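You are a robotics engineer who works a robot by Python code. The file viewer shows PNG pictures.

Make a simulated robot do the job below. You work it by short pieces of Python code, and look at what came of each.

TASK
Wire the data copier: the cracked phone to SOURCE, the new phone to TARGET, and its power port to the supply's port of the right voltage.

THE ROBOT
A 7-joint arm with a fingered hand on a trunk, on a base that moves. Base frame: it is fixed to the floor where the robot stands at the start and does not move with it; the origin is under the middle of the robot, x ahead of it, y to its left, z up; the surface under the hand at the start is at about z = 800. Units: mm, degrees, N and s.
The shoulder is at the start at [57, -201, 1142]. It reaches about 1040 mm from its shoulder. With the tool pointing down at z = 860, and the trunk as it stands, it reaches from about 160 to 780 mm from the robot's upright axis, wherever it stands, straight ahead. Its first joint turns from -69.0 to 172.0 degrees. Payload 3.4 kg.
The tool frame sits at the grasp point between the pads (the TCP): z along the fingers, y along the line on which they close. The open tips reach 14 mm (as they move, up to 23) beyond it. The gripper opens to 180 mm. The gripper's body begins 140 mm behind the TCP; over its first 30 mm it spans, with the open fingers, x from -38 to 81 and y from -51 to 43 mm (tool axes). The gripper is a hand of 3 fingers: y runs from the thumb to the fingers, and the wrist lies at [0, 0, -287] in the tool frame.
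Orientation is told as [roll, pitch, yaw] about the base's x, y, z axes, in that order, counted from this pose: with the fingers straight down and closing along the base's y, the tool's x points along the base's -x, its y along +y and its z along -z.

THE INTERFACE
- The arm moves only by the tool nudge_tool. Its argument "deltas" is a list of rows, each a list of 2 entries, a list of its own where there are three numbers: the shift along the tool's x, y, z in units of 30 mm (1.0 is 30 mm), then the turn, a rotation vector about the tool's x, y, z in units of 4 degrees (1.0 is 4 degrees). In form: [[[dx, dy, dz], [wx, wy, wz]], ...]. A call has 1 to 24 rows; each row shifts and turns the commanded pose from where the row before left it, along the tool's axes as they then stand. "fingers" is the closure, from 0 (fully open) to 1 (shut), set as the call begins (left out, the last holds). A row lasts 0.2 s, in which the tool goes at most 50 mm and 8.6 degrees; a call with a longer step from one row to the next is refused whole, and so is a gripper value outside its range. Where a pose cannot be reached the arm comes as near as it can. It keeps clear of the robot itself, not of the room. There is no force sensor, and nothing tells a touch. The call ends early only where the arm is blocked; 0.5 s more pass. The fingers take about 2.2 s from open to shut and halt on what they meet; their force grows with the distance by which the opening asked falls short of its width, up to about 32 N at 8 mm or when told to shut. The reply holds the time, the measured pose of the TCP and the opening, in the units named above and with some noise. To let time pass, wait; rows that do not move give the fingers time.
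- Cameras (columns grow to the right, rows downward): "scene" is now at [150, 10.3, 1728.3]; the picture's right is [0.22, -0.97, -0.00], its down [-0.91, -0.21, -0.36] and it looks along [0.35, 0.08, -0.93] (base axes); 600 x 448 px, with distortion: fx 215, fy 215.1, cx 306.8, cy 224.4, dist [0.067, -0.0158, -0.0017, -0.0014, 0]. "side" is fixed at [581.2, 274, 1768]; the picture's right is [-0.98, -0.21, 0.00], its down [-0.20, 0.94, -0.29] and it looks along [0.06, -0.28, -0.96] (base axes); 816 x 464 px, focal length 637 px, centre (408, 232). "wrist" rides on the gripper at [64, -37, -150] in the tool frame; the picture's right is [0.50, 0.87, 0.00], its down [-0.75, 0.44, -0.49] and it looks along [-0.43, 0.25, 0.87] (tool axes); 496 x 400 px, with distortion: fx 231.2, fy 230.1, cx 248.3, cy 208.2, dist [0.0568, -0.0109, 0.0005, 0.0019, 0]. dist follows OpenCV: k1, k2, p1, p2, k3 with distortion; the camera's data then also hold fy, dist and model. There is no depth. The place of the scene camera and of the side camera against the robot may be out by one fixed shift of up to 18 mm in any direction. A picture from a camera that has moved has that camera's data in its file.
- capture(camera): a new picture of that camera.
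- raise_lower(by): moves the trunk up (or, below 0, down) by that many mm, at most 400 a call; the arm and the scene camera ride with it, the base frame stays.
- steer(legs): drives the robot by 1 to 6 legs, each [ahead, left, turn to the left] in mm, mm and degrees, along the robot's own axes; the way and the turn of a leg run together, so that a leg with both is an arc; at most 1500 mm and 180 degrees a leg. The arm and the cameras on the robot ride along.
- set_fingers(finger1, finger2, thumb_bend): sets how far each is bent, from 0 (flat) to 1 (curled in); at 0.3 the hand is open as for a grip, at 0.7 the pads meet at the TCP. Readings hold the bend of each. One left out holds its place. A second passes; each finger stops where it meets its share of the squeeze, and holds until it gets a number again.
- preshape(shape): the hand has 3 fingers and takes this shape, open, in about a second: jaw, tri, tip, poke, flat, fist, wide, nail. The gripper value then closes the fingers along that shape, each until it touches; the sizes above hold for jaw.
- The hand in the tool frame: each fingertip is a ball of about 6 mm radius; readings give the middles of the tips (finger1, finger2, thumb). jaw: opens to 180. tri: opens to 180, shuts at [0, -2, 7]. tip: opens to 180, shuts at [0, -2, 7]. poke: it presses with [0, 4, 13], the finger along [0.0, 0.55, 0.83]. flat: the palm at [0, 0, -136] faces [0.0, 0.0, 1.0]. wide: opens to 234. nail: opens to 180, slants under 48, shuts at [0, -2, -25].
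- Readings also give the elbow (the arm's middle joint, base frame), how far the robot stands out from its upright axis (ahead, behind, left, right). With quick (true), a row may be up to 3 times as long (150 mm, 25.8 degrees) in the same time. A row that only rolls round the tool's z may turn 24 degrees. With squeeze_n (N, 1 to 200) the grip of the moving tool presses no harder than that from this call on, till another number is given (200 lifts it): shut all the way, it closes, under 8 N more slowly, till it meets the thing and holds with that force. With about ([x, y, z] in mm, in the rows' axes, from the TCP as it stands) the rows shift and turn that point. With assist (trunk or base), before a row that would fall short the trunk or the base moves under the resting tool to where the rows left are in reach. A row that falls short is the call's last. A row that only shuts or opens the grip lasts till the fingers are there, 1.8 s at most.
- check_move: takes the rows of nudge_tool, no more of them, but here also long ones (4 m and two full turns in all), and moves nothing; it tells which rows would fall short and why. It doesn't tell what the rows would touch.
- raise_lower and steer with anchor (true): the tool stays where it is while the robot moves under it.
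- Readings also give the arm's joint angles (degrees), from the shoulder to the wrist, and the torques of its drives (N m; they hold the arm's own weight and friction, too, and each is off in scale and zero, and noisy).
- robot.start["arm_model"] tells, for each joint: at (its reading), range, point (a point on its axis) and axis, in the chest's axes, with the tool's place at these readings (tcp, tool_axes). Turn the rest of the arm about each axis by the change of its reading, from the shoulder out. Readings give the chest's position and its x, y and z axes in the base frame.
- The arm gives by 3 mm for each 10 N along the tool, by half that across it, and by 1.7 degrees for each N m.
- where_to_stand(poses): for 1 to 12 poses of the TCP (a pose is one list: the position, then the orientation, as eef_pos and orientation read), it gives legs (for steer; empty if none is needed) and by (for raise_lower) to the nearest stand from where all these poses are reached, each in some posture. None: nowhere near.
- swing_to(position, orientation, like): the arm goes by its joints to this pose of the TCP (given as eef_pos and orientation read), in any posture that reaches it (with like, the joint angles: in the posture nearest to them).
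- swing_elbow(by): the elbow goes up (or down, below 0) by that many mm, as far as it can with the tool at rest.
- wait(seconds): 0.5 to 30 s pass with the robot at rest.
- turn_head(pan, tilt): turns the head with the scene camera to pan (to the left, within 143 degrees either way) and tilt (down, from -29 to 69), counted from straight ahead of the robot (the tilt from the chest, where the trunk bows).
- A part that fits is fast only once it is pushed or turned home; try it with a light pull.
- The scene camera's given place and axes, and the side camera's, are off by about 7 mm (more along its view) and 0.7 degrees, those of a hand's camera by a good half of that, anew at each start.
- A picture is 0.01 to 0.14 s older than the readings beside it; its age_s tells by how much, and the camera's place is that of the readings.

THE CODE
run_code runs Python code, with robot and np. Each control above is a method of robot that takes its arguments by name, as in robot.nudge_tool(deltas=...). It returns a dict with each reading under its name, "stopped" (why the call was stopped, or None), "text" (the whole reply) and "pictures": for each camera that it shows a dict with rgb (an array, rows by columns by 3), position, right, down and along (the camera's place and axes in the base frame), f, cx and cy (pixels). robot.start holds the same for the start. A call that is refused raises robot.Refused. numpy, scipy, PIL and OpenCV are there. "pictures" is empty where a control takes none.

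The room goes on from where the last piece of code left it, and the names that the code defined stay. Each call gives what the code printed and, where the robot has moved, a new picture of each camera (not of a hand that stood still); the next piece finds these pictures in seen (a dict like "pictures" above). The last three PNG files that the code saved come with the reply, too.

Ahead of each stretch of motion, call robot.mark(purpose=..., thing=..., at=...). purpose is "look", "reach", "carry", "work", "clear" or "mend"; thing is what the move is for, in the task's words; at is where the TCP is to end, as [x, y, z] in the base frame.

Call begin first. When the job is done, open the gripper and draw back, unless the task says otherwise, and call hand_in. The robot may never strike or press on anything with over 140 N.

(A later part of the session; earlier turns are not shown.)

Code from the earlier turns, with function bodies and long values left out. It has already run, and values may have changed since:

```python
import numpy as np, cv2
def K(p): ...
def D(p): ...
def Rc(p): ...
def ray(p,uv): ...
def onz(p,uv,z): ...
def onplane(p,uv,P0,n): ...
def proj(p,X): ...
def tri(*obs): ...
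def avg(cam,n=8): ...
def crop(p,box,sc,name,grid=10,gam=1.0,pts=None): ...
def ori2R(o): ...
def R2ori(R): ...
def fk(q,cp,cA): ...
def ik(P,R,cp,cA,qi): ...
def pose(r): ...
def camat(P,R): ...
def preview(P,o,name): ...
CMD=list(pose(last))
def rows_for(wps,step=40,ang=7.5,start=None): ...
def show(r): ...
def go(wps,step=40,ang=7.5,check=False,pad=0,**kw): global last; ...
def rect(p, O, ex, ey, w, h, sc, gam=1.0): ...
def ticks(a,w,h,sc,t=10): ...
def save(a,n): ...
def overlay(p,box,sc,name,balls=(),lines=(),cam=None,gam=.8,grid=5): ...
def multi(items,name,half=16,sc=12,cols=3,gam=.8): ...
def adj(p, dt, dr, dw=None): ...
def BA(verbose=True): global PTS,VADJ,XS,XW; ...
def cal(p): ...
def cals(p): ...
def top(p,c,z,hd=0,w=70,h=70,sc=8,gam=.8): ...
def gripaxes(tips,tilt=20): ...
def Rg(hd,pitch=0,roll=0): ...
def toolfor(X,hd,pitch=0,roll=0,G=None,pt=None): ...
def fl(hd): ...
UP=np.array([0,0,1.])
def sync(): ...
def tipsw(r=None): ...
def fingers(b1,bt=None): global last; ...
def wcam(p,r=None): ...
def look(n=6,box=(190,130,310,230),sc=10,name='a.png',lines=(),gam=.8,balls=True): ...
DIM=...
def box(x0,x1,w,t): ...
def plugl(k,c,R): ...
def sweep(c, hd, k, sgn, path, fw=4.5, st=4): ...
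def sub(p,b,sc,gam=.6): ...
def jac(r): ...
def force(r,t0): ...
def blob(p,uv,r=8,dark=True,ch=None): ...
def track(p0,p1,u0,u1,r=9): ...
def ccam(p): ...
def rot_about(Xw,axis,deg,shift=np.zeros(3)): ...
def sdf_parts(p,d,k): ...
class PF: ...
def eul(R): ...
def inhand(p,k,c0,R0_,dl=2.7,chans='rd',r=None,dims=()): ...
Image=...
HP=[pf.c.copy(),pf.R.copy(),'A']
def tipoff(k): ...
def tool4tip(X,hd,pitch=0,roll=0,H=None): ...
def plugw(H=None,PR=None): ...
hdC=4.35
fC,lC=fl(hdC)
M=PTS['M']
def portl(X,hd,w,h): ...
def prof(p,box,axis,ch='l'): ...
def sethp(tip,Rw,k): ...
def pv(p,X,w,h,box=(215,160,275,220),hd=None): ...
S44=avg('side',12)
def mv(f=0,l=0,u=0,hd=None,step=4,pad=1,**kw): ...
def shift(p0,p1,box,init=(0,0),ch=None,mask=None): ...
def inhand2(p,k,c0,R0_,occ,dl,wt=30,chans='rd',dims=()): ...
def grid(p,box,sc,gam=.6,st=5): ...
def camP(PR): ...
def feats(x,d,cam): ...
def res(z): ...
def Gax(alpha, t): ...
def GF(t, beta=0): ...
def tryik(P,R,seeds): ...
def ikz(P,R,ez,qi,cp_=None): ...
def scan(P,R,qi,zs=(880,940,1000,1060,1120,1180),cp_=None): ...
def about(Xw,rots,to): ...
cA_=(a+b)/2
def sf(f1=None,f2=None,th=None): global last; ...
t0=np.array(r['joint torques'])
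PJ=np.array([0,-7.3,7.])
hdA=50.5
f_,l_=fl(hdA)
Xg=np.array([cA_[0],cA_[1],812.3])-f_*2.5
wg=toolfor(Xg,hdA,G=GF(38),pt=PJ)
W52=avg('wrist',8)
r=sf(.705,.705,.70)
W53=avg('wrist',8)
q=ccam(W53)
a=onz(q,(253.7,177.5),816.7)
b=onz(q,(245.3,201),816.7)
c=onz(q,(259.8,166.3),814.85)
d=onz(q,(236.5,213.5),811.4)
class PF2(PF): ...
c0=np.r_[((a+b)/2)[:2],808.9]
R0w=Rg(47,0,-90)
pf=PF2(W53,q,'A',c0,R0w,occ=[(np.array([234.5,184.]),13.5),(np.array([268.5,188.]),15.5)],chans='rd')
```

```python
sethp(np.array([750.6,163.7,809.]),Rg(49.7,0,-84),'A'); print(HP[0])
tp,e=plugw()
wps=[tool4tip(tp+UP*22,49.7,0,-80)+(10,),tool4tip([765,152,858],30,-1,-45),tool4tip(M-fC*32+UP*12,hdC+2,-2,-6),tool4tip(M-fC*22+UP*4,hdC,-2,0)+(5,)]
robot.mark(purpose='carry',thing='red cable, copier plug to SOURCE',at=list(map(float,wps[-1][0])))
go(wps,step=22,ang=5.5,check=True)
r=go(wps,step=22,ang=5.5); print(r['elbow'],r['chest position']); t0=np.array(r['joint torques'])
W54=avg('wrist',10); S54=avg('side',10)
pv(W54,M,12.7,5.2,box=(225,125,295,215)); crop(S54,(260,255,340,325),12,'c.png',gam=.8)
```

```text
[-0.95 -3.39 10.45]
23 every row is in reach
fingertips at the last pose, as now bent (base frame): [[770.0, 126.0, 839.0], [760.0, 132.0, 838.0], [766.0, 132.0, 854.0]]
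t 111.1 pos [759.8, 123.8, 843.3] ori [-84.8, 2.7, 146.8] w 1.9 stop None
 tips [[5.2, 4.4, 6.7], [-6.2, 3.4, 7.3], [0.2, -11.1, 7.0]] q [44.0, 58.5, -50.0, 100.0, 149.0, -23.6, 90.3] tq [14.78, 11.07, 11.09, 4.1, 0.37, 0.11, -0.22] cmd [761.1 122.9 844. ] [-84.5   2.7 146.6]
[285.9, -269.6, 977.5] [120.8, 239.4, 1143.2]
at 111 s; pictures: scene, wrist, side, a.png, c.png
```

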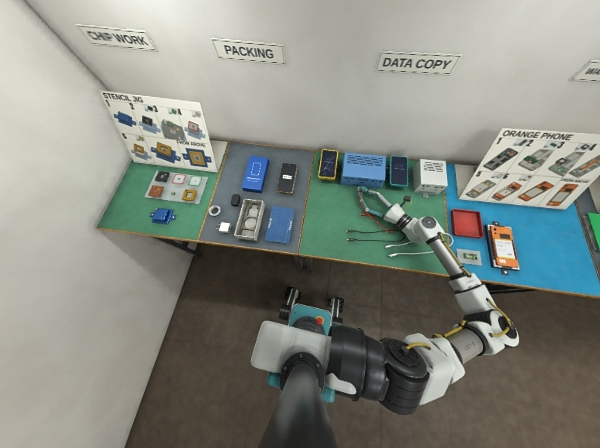

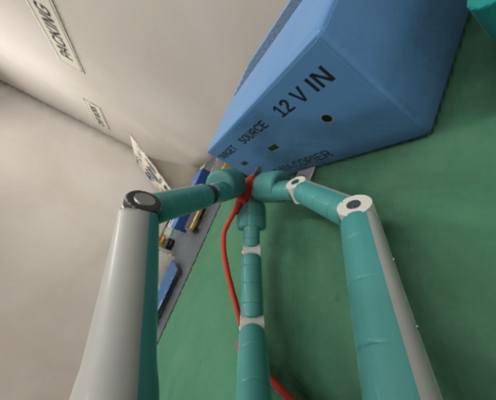

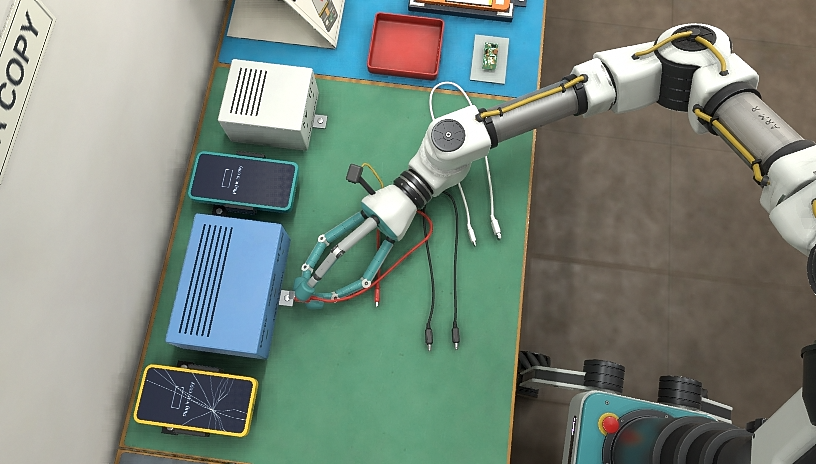

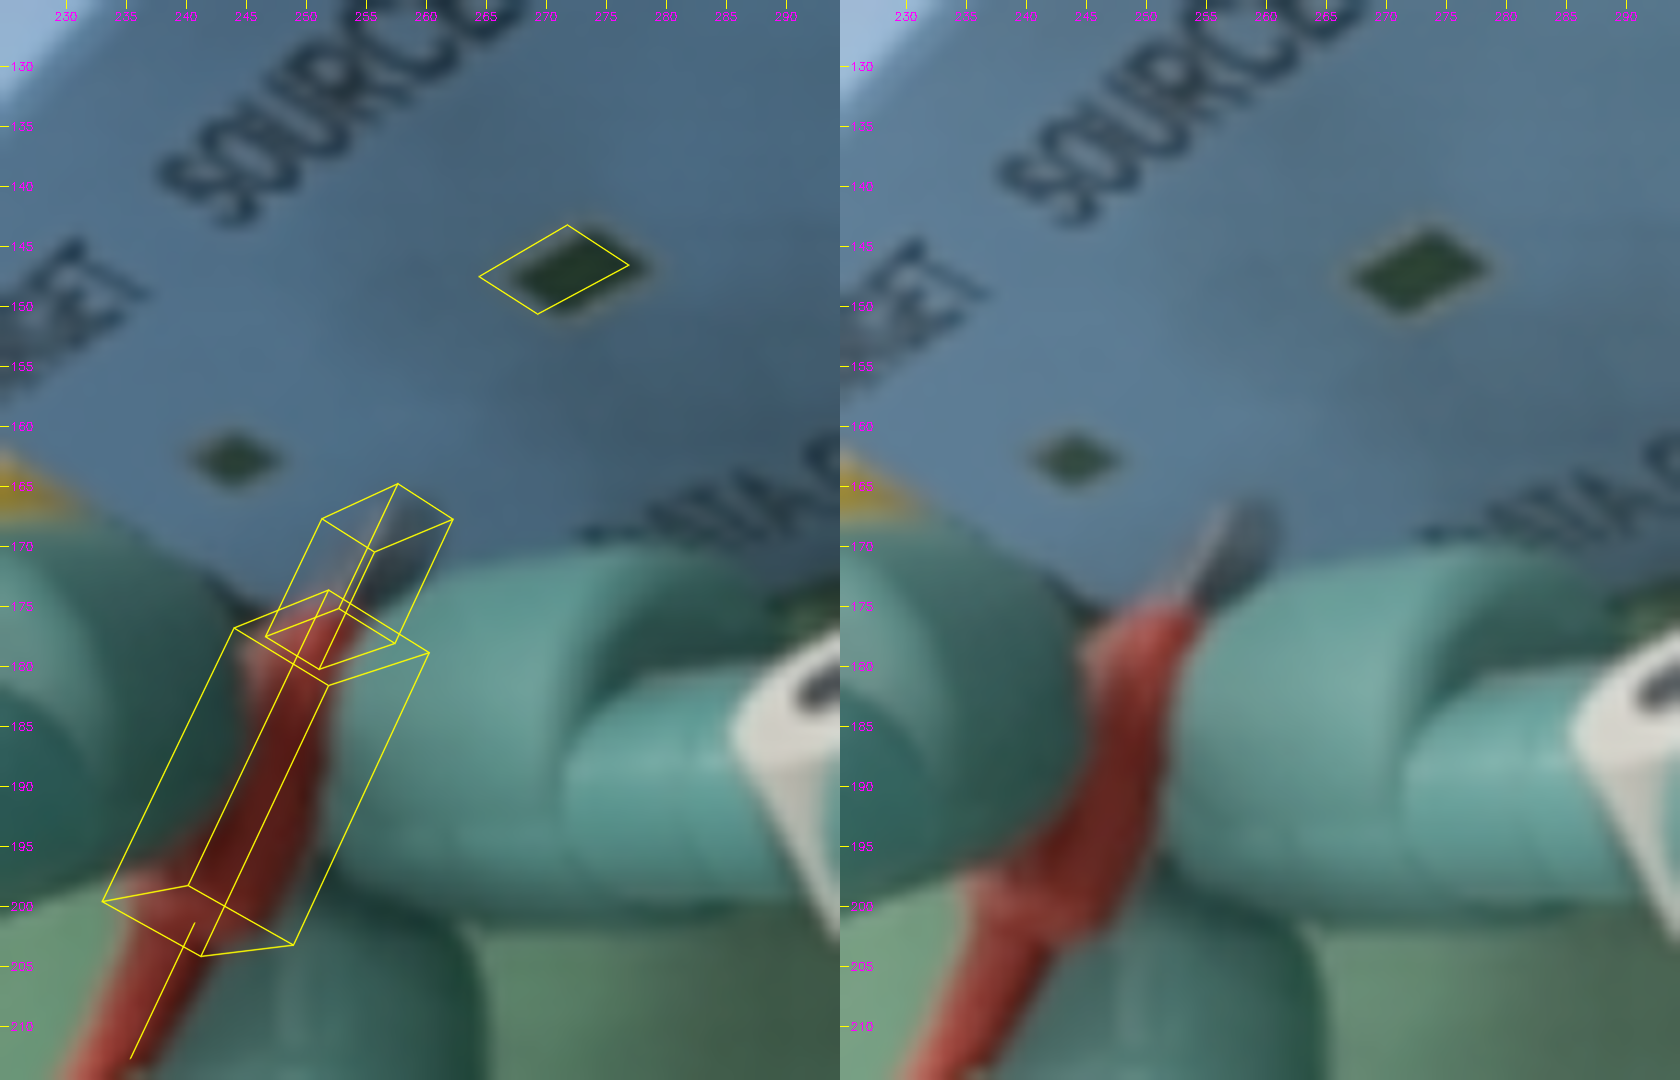

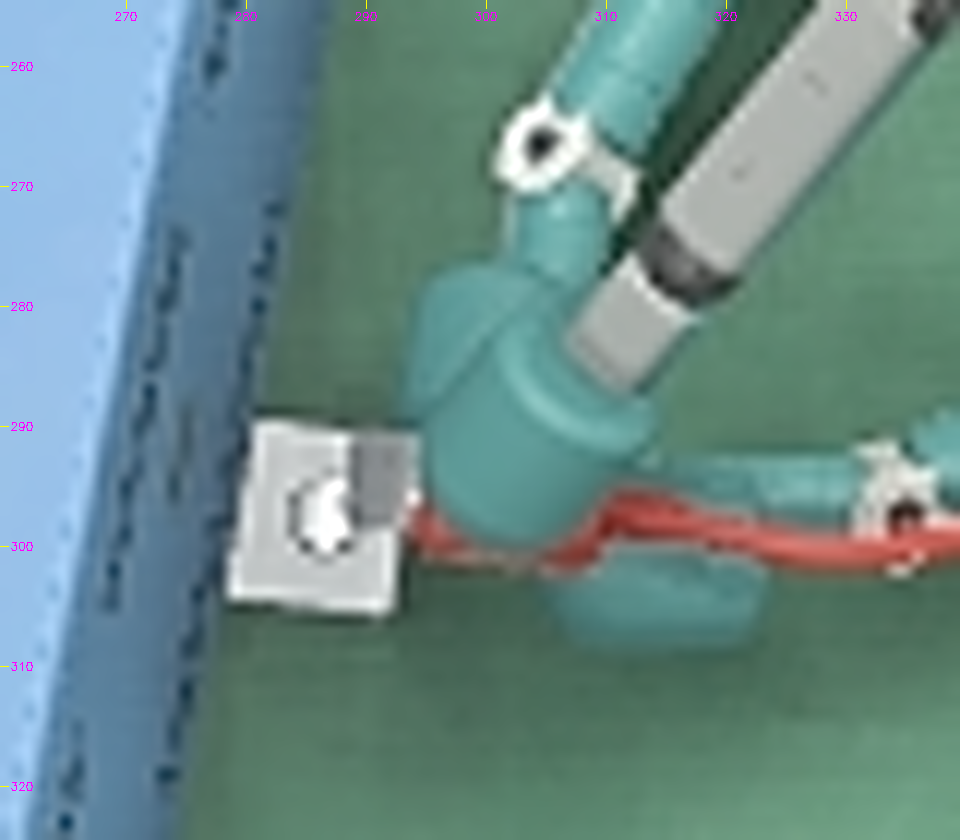

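```python
q=ccam(W54)
bl={n:blob(W54,u,r=r_) for n,u,r_ in(('M',(272.8,147.2),8),('L',(244,163),6),('P',(326.5,118),8))}
for n in bl: print(n,bl[n],proj(q,PTS[n]))
print('side port',blob(S54,(274.6,292),r=5),blob(S44,(274.6,292),r=5),proj(cals(S54),M))
prof(S54,(289,286,293,302),'v','l'); prof(S54,(272,284,277,300),'v','l'); prof(S54,(284,291,298,294),'u','l')
for v in (288,290,292,294,296): prof(S54,(270,v,281,v+1),'u','l')
P,R=CMD; c=P+R@HP[0]; Rw=R@HP[1]
overlay(S54,(265,275,325,315),18,'a.png',[],portl(M,hdC,12.7,5.2)+plugl('A',c,Rw),cam=cals(S54))
```

```text
M [272.79 147.24] [270.46 147.05]
L [244.22 162.89] [242.66 162.88]
P [326.36 118.02] [322.34 117.64]
side port [276.16 291.91] [274.66 291.72] [274.67 292.21]
v l 286:79 287:72 288:70 289:66 290:70 291:130 292:111 293:110 294:113 295:114 296:119 297:112 298:110 299:179 300:186 301:196
v l 284:89 285:86 286:99 287:87 288:86 289:83 290:89 291:91 292:89 293:90 294:90 295:89 296:88 297:94 298:93 299:94
u l 284:198 285:193 286:193 287:198 288:215 289:113 290:114 291:123 292:117 293:128 294:138 295:94 296:109 297:111
u l 270:101 271:108 272:52 273:107 274:99 275:83 276:86 277:89 278:86 279:67 280:64
u l 270:106 271:59 272:79 273:100 274:103 275:67 276:94 277:82 278:79 279:62 280:65
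u l 270:103 271:87 272:101 273:97 274:93 275:66 276:87 277:85 278:79 279:60 280:46
u l 270:87 271:68 272:104 273:103 274:68 275:88 276:86 277:86 278:59 279:58 280:102
u l 270:61 271:101 272:100 273:100 274:66 275:90 276:83 277:83 278:73 279:60 280:192
at 111 s; pictures: a.png
```

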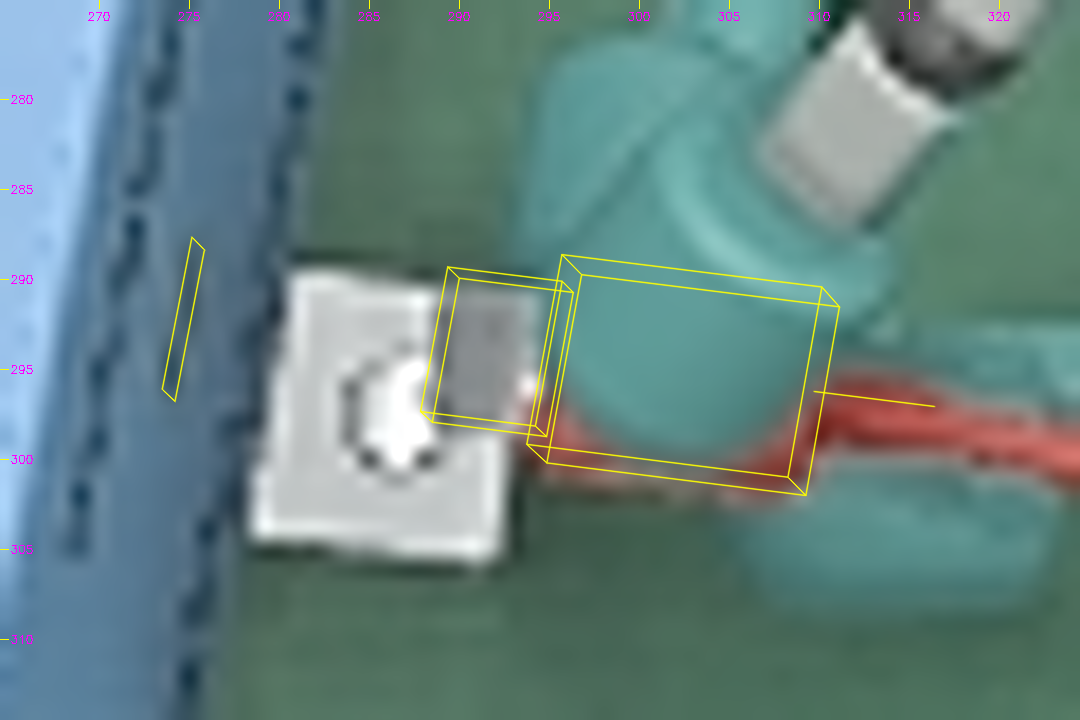

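```python
Mq=M+fC*.4-lC*1.0-UP*1.55
w=tool4tip(Mq-fC*3.5,hdC,-2,0)
robot.mark(purpose='work',thing='red cable, plug into SOURCE',at=list(map(float,tool4tip(Mq+fC*9.5,hdC,-2,0)[0])))
r=go([tool4tip(Mq-fC*10,hdC,-2,0),w],step=5,pad=1); print(force(r,t0)); t0=np.array(r['joint torques'])
def both(X,w,h,box=(232,145,282,205),sb=None,hd=None):
    W=avg('wrist',10); S=avg('side',10); q=ccam(W); hd=hdC if hd is None else hd
    L=portl(X,hd,w,h)+plugl(HP[2],CMD[0]+CMD[1]@HP[0],CMD[1]@HP[1])
    overlay(W,box,14,'a.png',[],L,cam=q,gam=.6); save(np.hstack([np.array(Image.open('a.png')),grid(W,box,14,.55)]),'a.png')
    u=proj(cals(S),X).round().astype(int); sb=(u[0]-10,u[1]-16,u[0]+36,u[1]+18)
    overlay(S,sb,16,'c.png',[],L,cam=cals(S)); save(np.hstack([np.array(Image.open('c.png')),grid(S,sb,16,.8)]),'c.png')
    return W,S
W55,S55=both(Mq,12.7,5.2)
```

```text
t 112.5 pos [779.7, 123.8, 839.1] ori [-84.9, 2.5, 146.7] w 1.9 stop None
 tips [[5.2, 4.4, 6.7], [-6.2, 3.4, 7.3], [0.2, -11.1, 7.0]] q [41.6, 54.4, -45.0, 97.0, 140.5, -26.3, 96.1] tq [16.1, 10.02, 11.2, 4.25, 0.18, 0.07, -0.24] cmd [780.  123.4 838.4] [-84.5   2.7 146.6]
(array([-1.1, -1.4,  0.4]), array([ 1.3, -0.3,  0.3, -0. , -0.2, -0.1, -0. ]))
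at 113 s; pictures: scene, wrist, side, a.png, c.png
```

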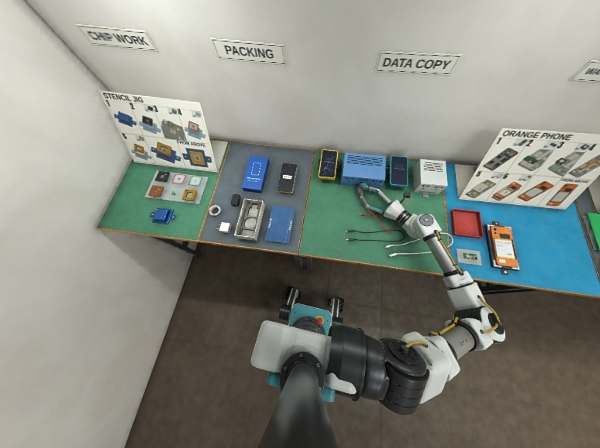

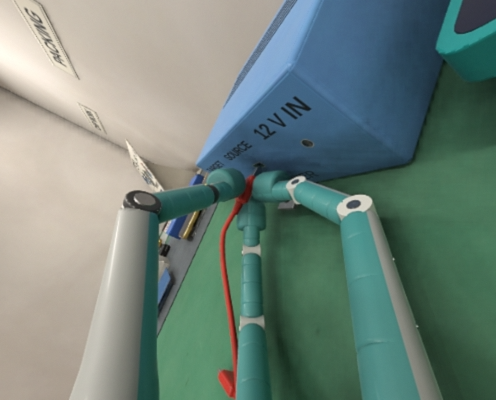

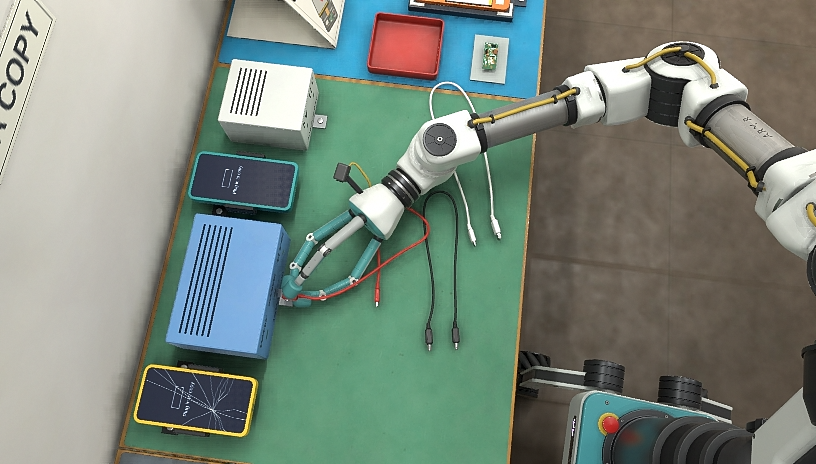

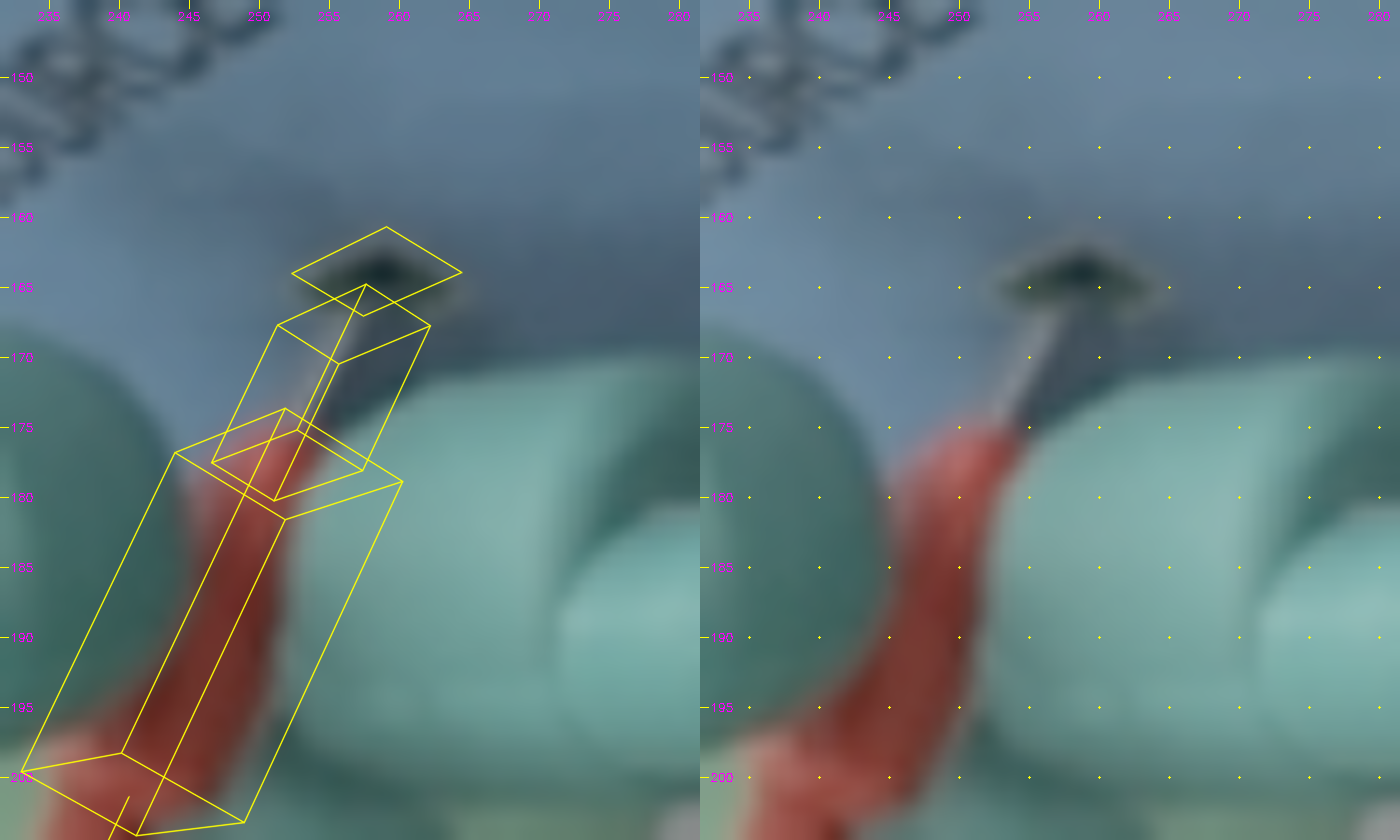

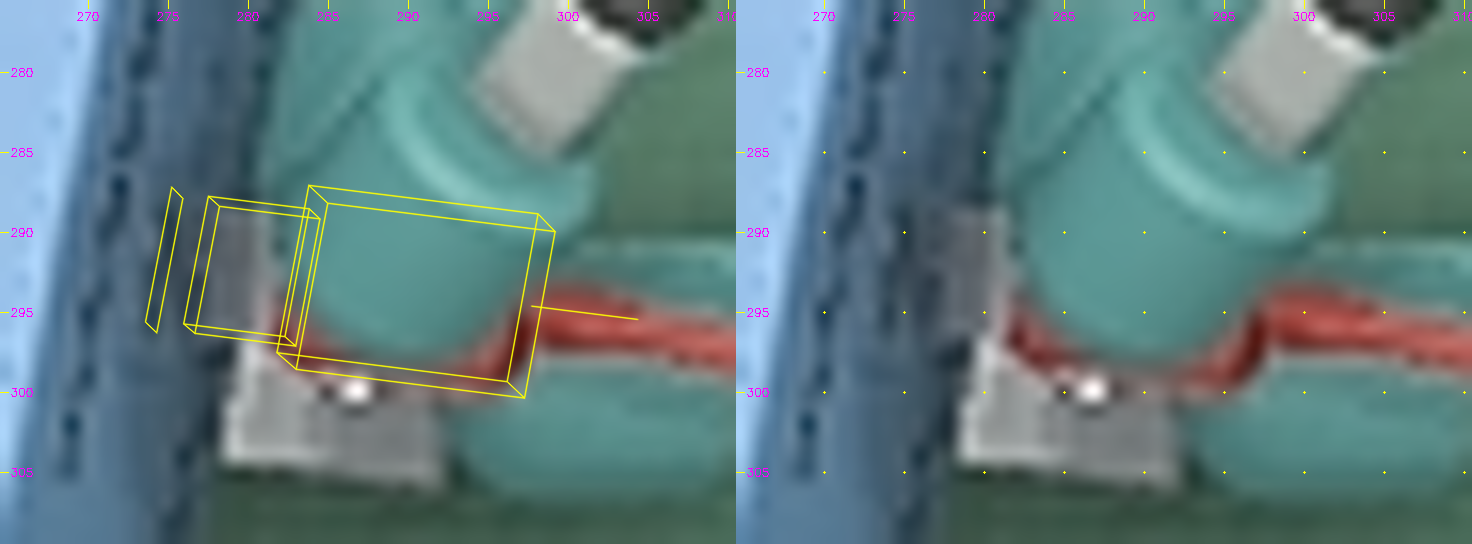

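```python
r=mv(7,0,0,step=2); print(force(r,t0))
W56,S56=both(Mq,12.7,5.2)
```

```text
t 113.6 pos [784.1, 125.7, 837.9] ori [-84.9, 2.6, 146.9] w 1.4 stop None
 tips [[5.5, 3.6, 6.3], [-6.3, 3.4, 6.3], [0.2, -11.1, 7.0]] q [42.2, 53.6, -45.2, 95.9, 140.1, -26.9, 96.3] tq [16.98, 9.23, 11.92, 3.06, -0.03, 0.94, -0.27] cmd [787.  123.9 838.4] [-84.5   2.7 146.6]
(array([-4.8, -1.4,  1. ]), array([ 0.1, -0.2,  0.2, -0.2,  0. , -0. , -0. ]))
at 114 s; pictures: scene, wrist, side, a.png, c.png
```

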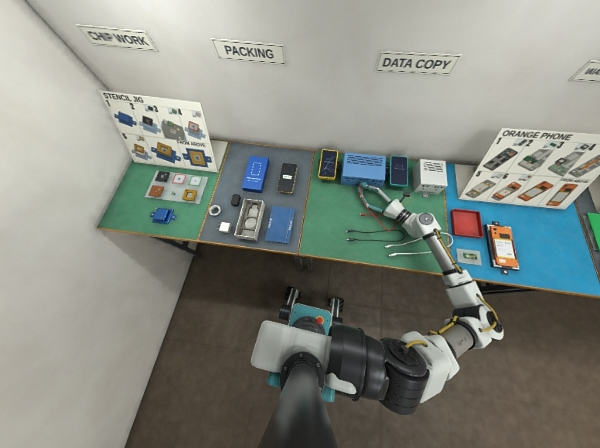

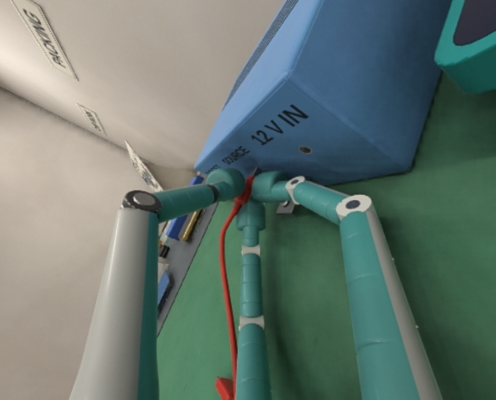

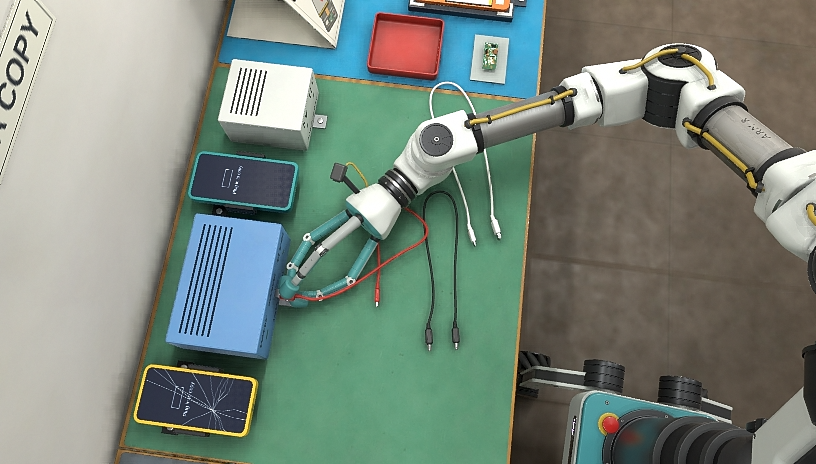

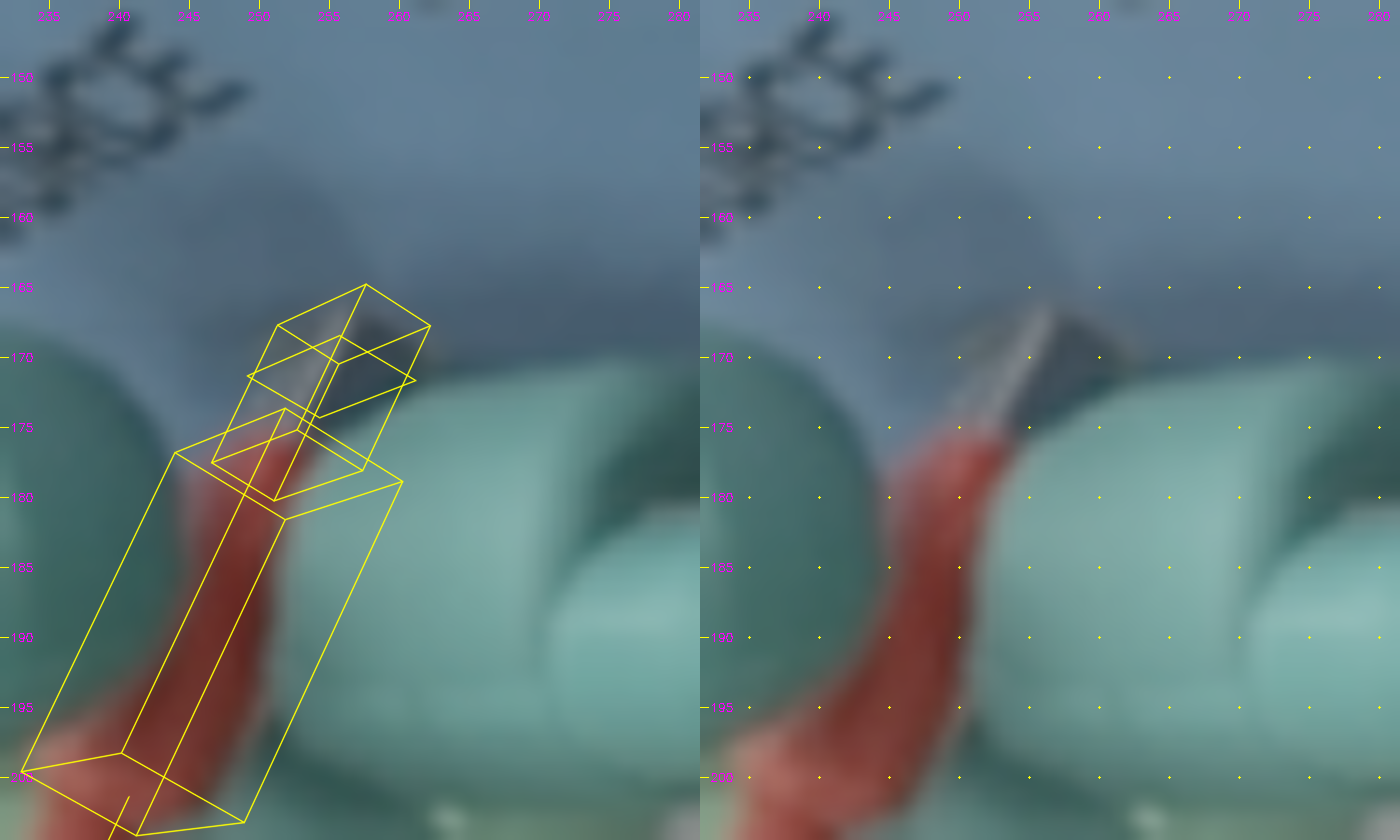

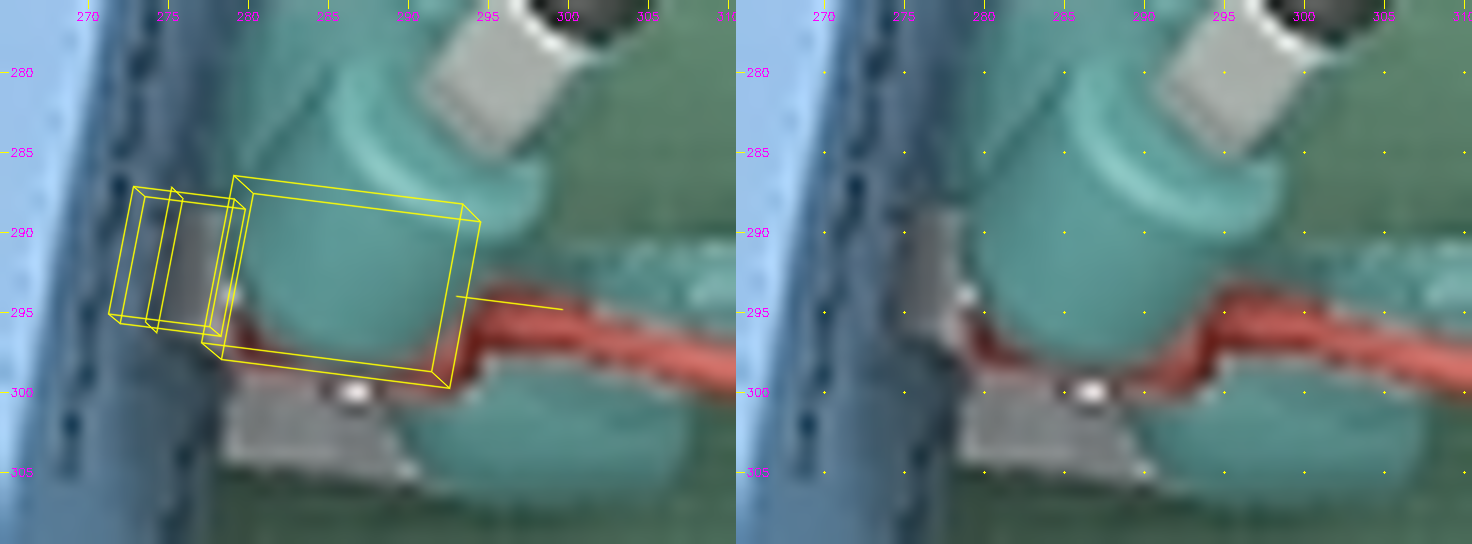

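```python
r=mv(5,-1.2,.5,step=1.7); print(force(r,t0))
W57,S57=both(Mq,12.7,5.2)
```

```text
t 115.3 pos [789.5, 123.6, 837.8] ori [-84.8, 2.4, 146.8] w 1.5 stop None
 tips [[6.4, 7.1, 8.8], [-3.0, 8.4, 9.0], [-0.2, -7.2, 7.1]] q [42.9, 52.9, -45.2, 94.6, 139.8, -27.7, 96.6] tq [18.18, 9.61, 12.45, 3.7, -0.01, 1.4, -0.31] cmd [792.1 123.1 838.9] [-84.5   2.7 146.6]
(array([-6.5, -1.9, -0.2]), array([ 0. ,  0.4, -0.3,  0.4, -0.1,  0. , -0.1]))
at 115 s; pictures: scene, wrist, side, a.png, c.png
```

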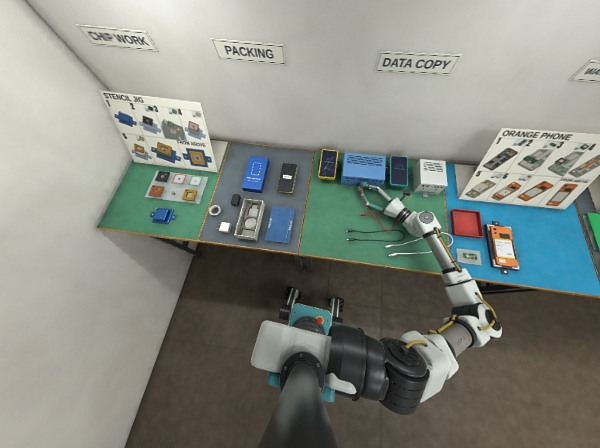

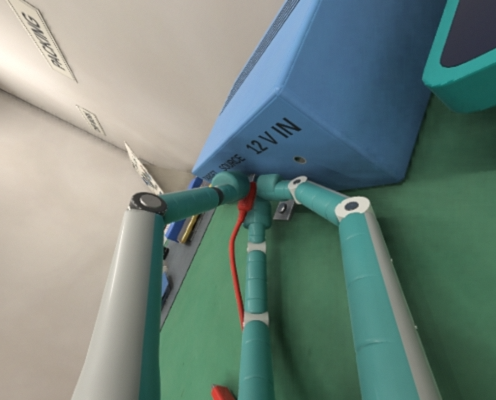

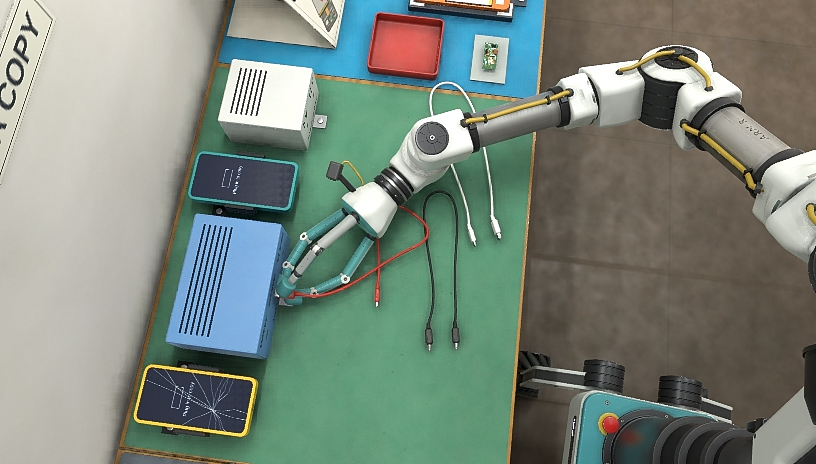

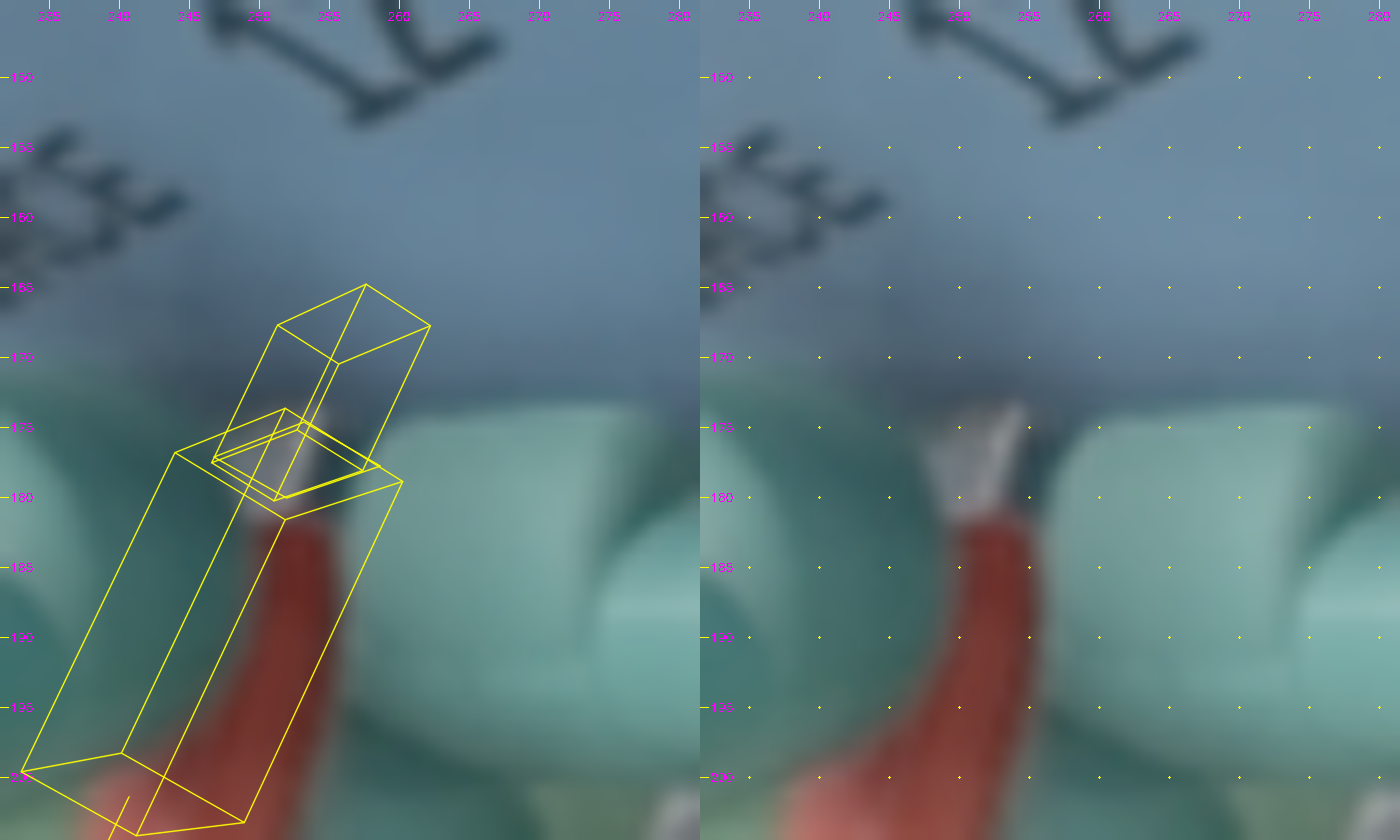

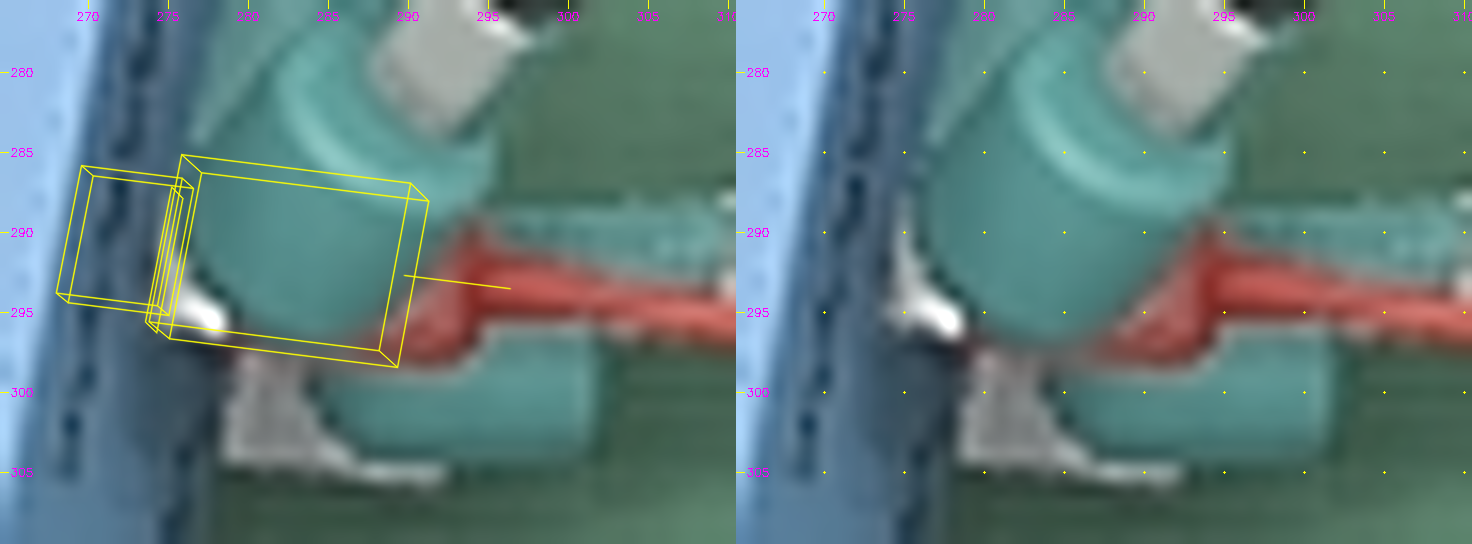

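```python
names=[f'W{i}' for i in range(58) if f'W{i}' in globals()]
def tile(items,half=12,sc=12,cols=5,gam=.5,norm=False):
    ims=[]
    for nm,p,u in items:
        x,y=int(round(u[0])),int(round(u[1])); a=p['f32'][max(0,y-half):y+half,max(0,x-half):x+half]
        if a.shape[:2]!=(2*half,2*half): continue
        if norm: a=np.repeat(a@np.array([.3,.59,.11]),3).reshape(a.shape); a=(a-a.min())/(np.percentile(a,40)-a.min()+1)*230
        a=cv2.resize((255*np.clip(a/255.,0,1)**gam).astype(np.uint8),None,fx=sc,fy=sc,interpolation=cv2.INTER_CUBIC); cv2.putText(a,nm,(4,14),0,.5,(255,255,0),1); ims.append(a)
    while len(ims)%cols: ims.append(ims[0]*0)
    return np.vstack([np.hstack(ims[i:i+cols]) for i in range(0,len(ims),cols)])
it=[]
for nm in names:
    p=globals()[nm]
    if 'f32' not in p: continue
    for n in 'ML':
        d=PTS[n]-p['position']; dist=np.linalg.norm(d); ang=np.degrees(np.arccos(d@fC/dist)); u=proj(p,PTS[n])
        if ang<50 and d@p['along']>0 and 15<u[0]<480 and 15<u[1]<385 and dist<330: it.append((f'{nm}{n} {dist:.0f} {ang:.0f}',p,u))
print(len(it)); save(tile(it[:20],norm=True,gam=.8),'a.png')
it=[]
for nm in names:
    p=globals()[nm]
    if 'f32' not in p: continue
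    for n,h in (('rL',100),('wL',115)):
        if n=='rL' and int(nm[1:])>29: continue
        d=p['position']-PTS[n]; dist=np.linalg.norm(d); ang=np.degrees(np.arccos(d@fl(h)[0]/dist)); u=proj(p,PTS[n])
        if ang<85 and -d@p['along']>0 and 15<u[0]<480 and 15<u[1]<385: it.append((f'{nm}{n} {dist:.0f} {ang:.0f}',p,u))
print([i[0] for i in it]); it.sort(key=lambda x:float(x[0].split()[2])+float(x[0].split()[1])/10); save(tile(it[:15],half=18,sc=8,gam=.9),'b.png')
```

```text
27
['W1rL 510 74']
at 115 s; pictures: a.png, b.png
```

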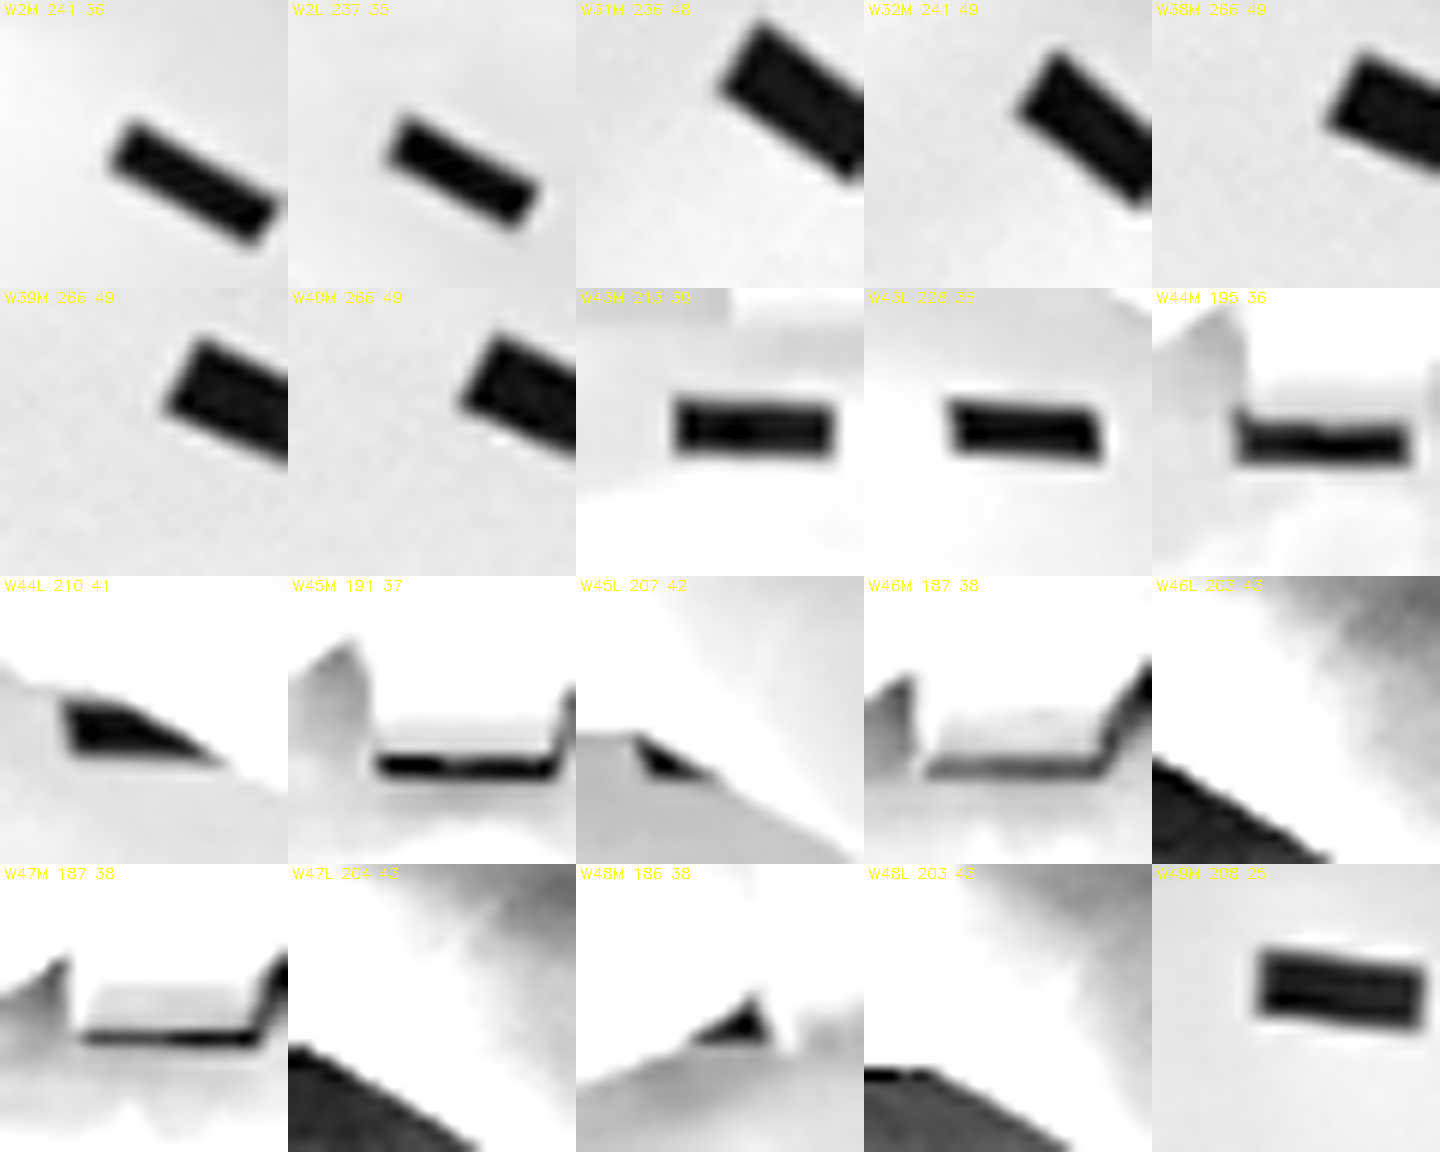

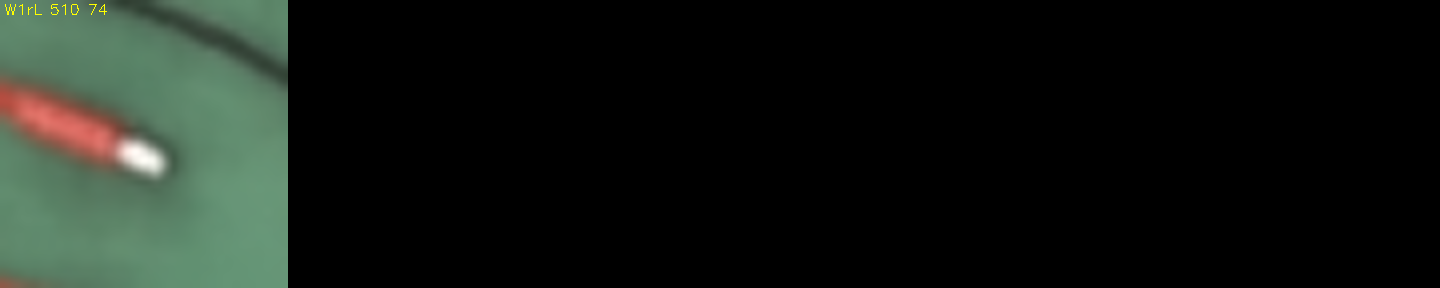

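```python
robot.mark(purpose='mend',thing='red cable, ease the stuck plug',at=list(map(float,CMD[0]-fC*5)))
r=mv(-5,1.0,.6,step=1.7); print(force(r,t0))
W58,S58=both(Mq,12.7,5.2,box=(226,156,276,222))
save(np.hstack([grid(p,(228,158,270,222),11,.55) for p in(W56,W57,W58)]),'b.png')
```

```text
t 116.6 pos [789.0, 123.2, 837.5] ori [-84.7, 2.5, 146.5] w 2.5 stop None
 tips [[6.7, 5.5, 8.4], [-7.4, 3.1, 7.4], [0.2, -10.7, 8.0]] q [42.6, 53.5, -45.2, 95.6, 139.7, -26.7, 96.8] tq [16.22, 10.32, 11.6, 6.99, 0.69, -0.64, -0.26] cmd [787.  123.7 839.5] [-84.5   2.7 146.6]
(array([ 4.1,  0.1, -3.3]), array([-0.8,  0.6, -0.3,  0.6, -0. ,  0.1, -0. ]))
at 117 s; pictures: scene, wrist, side, a.png, c.png, b.png
```

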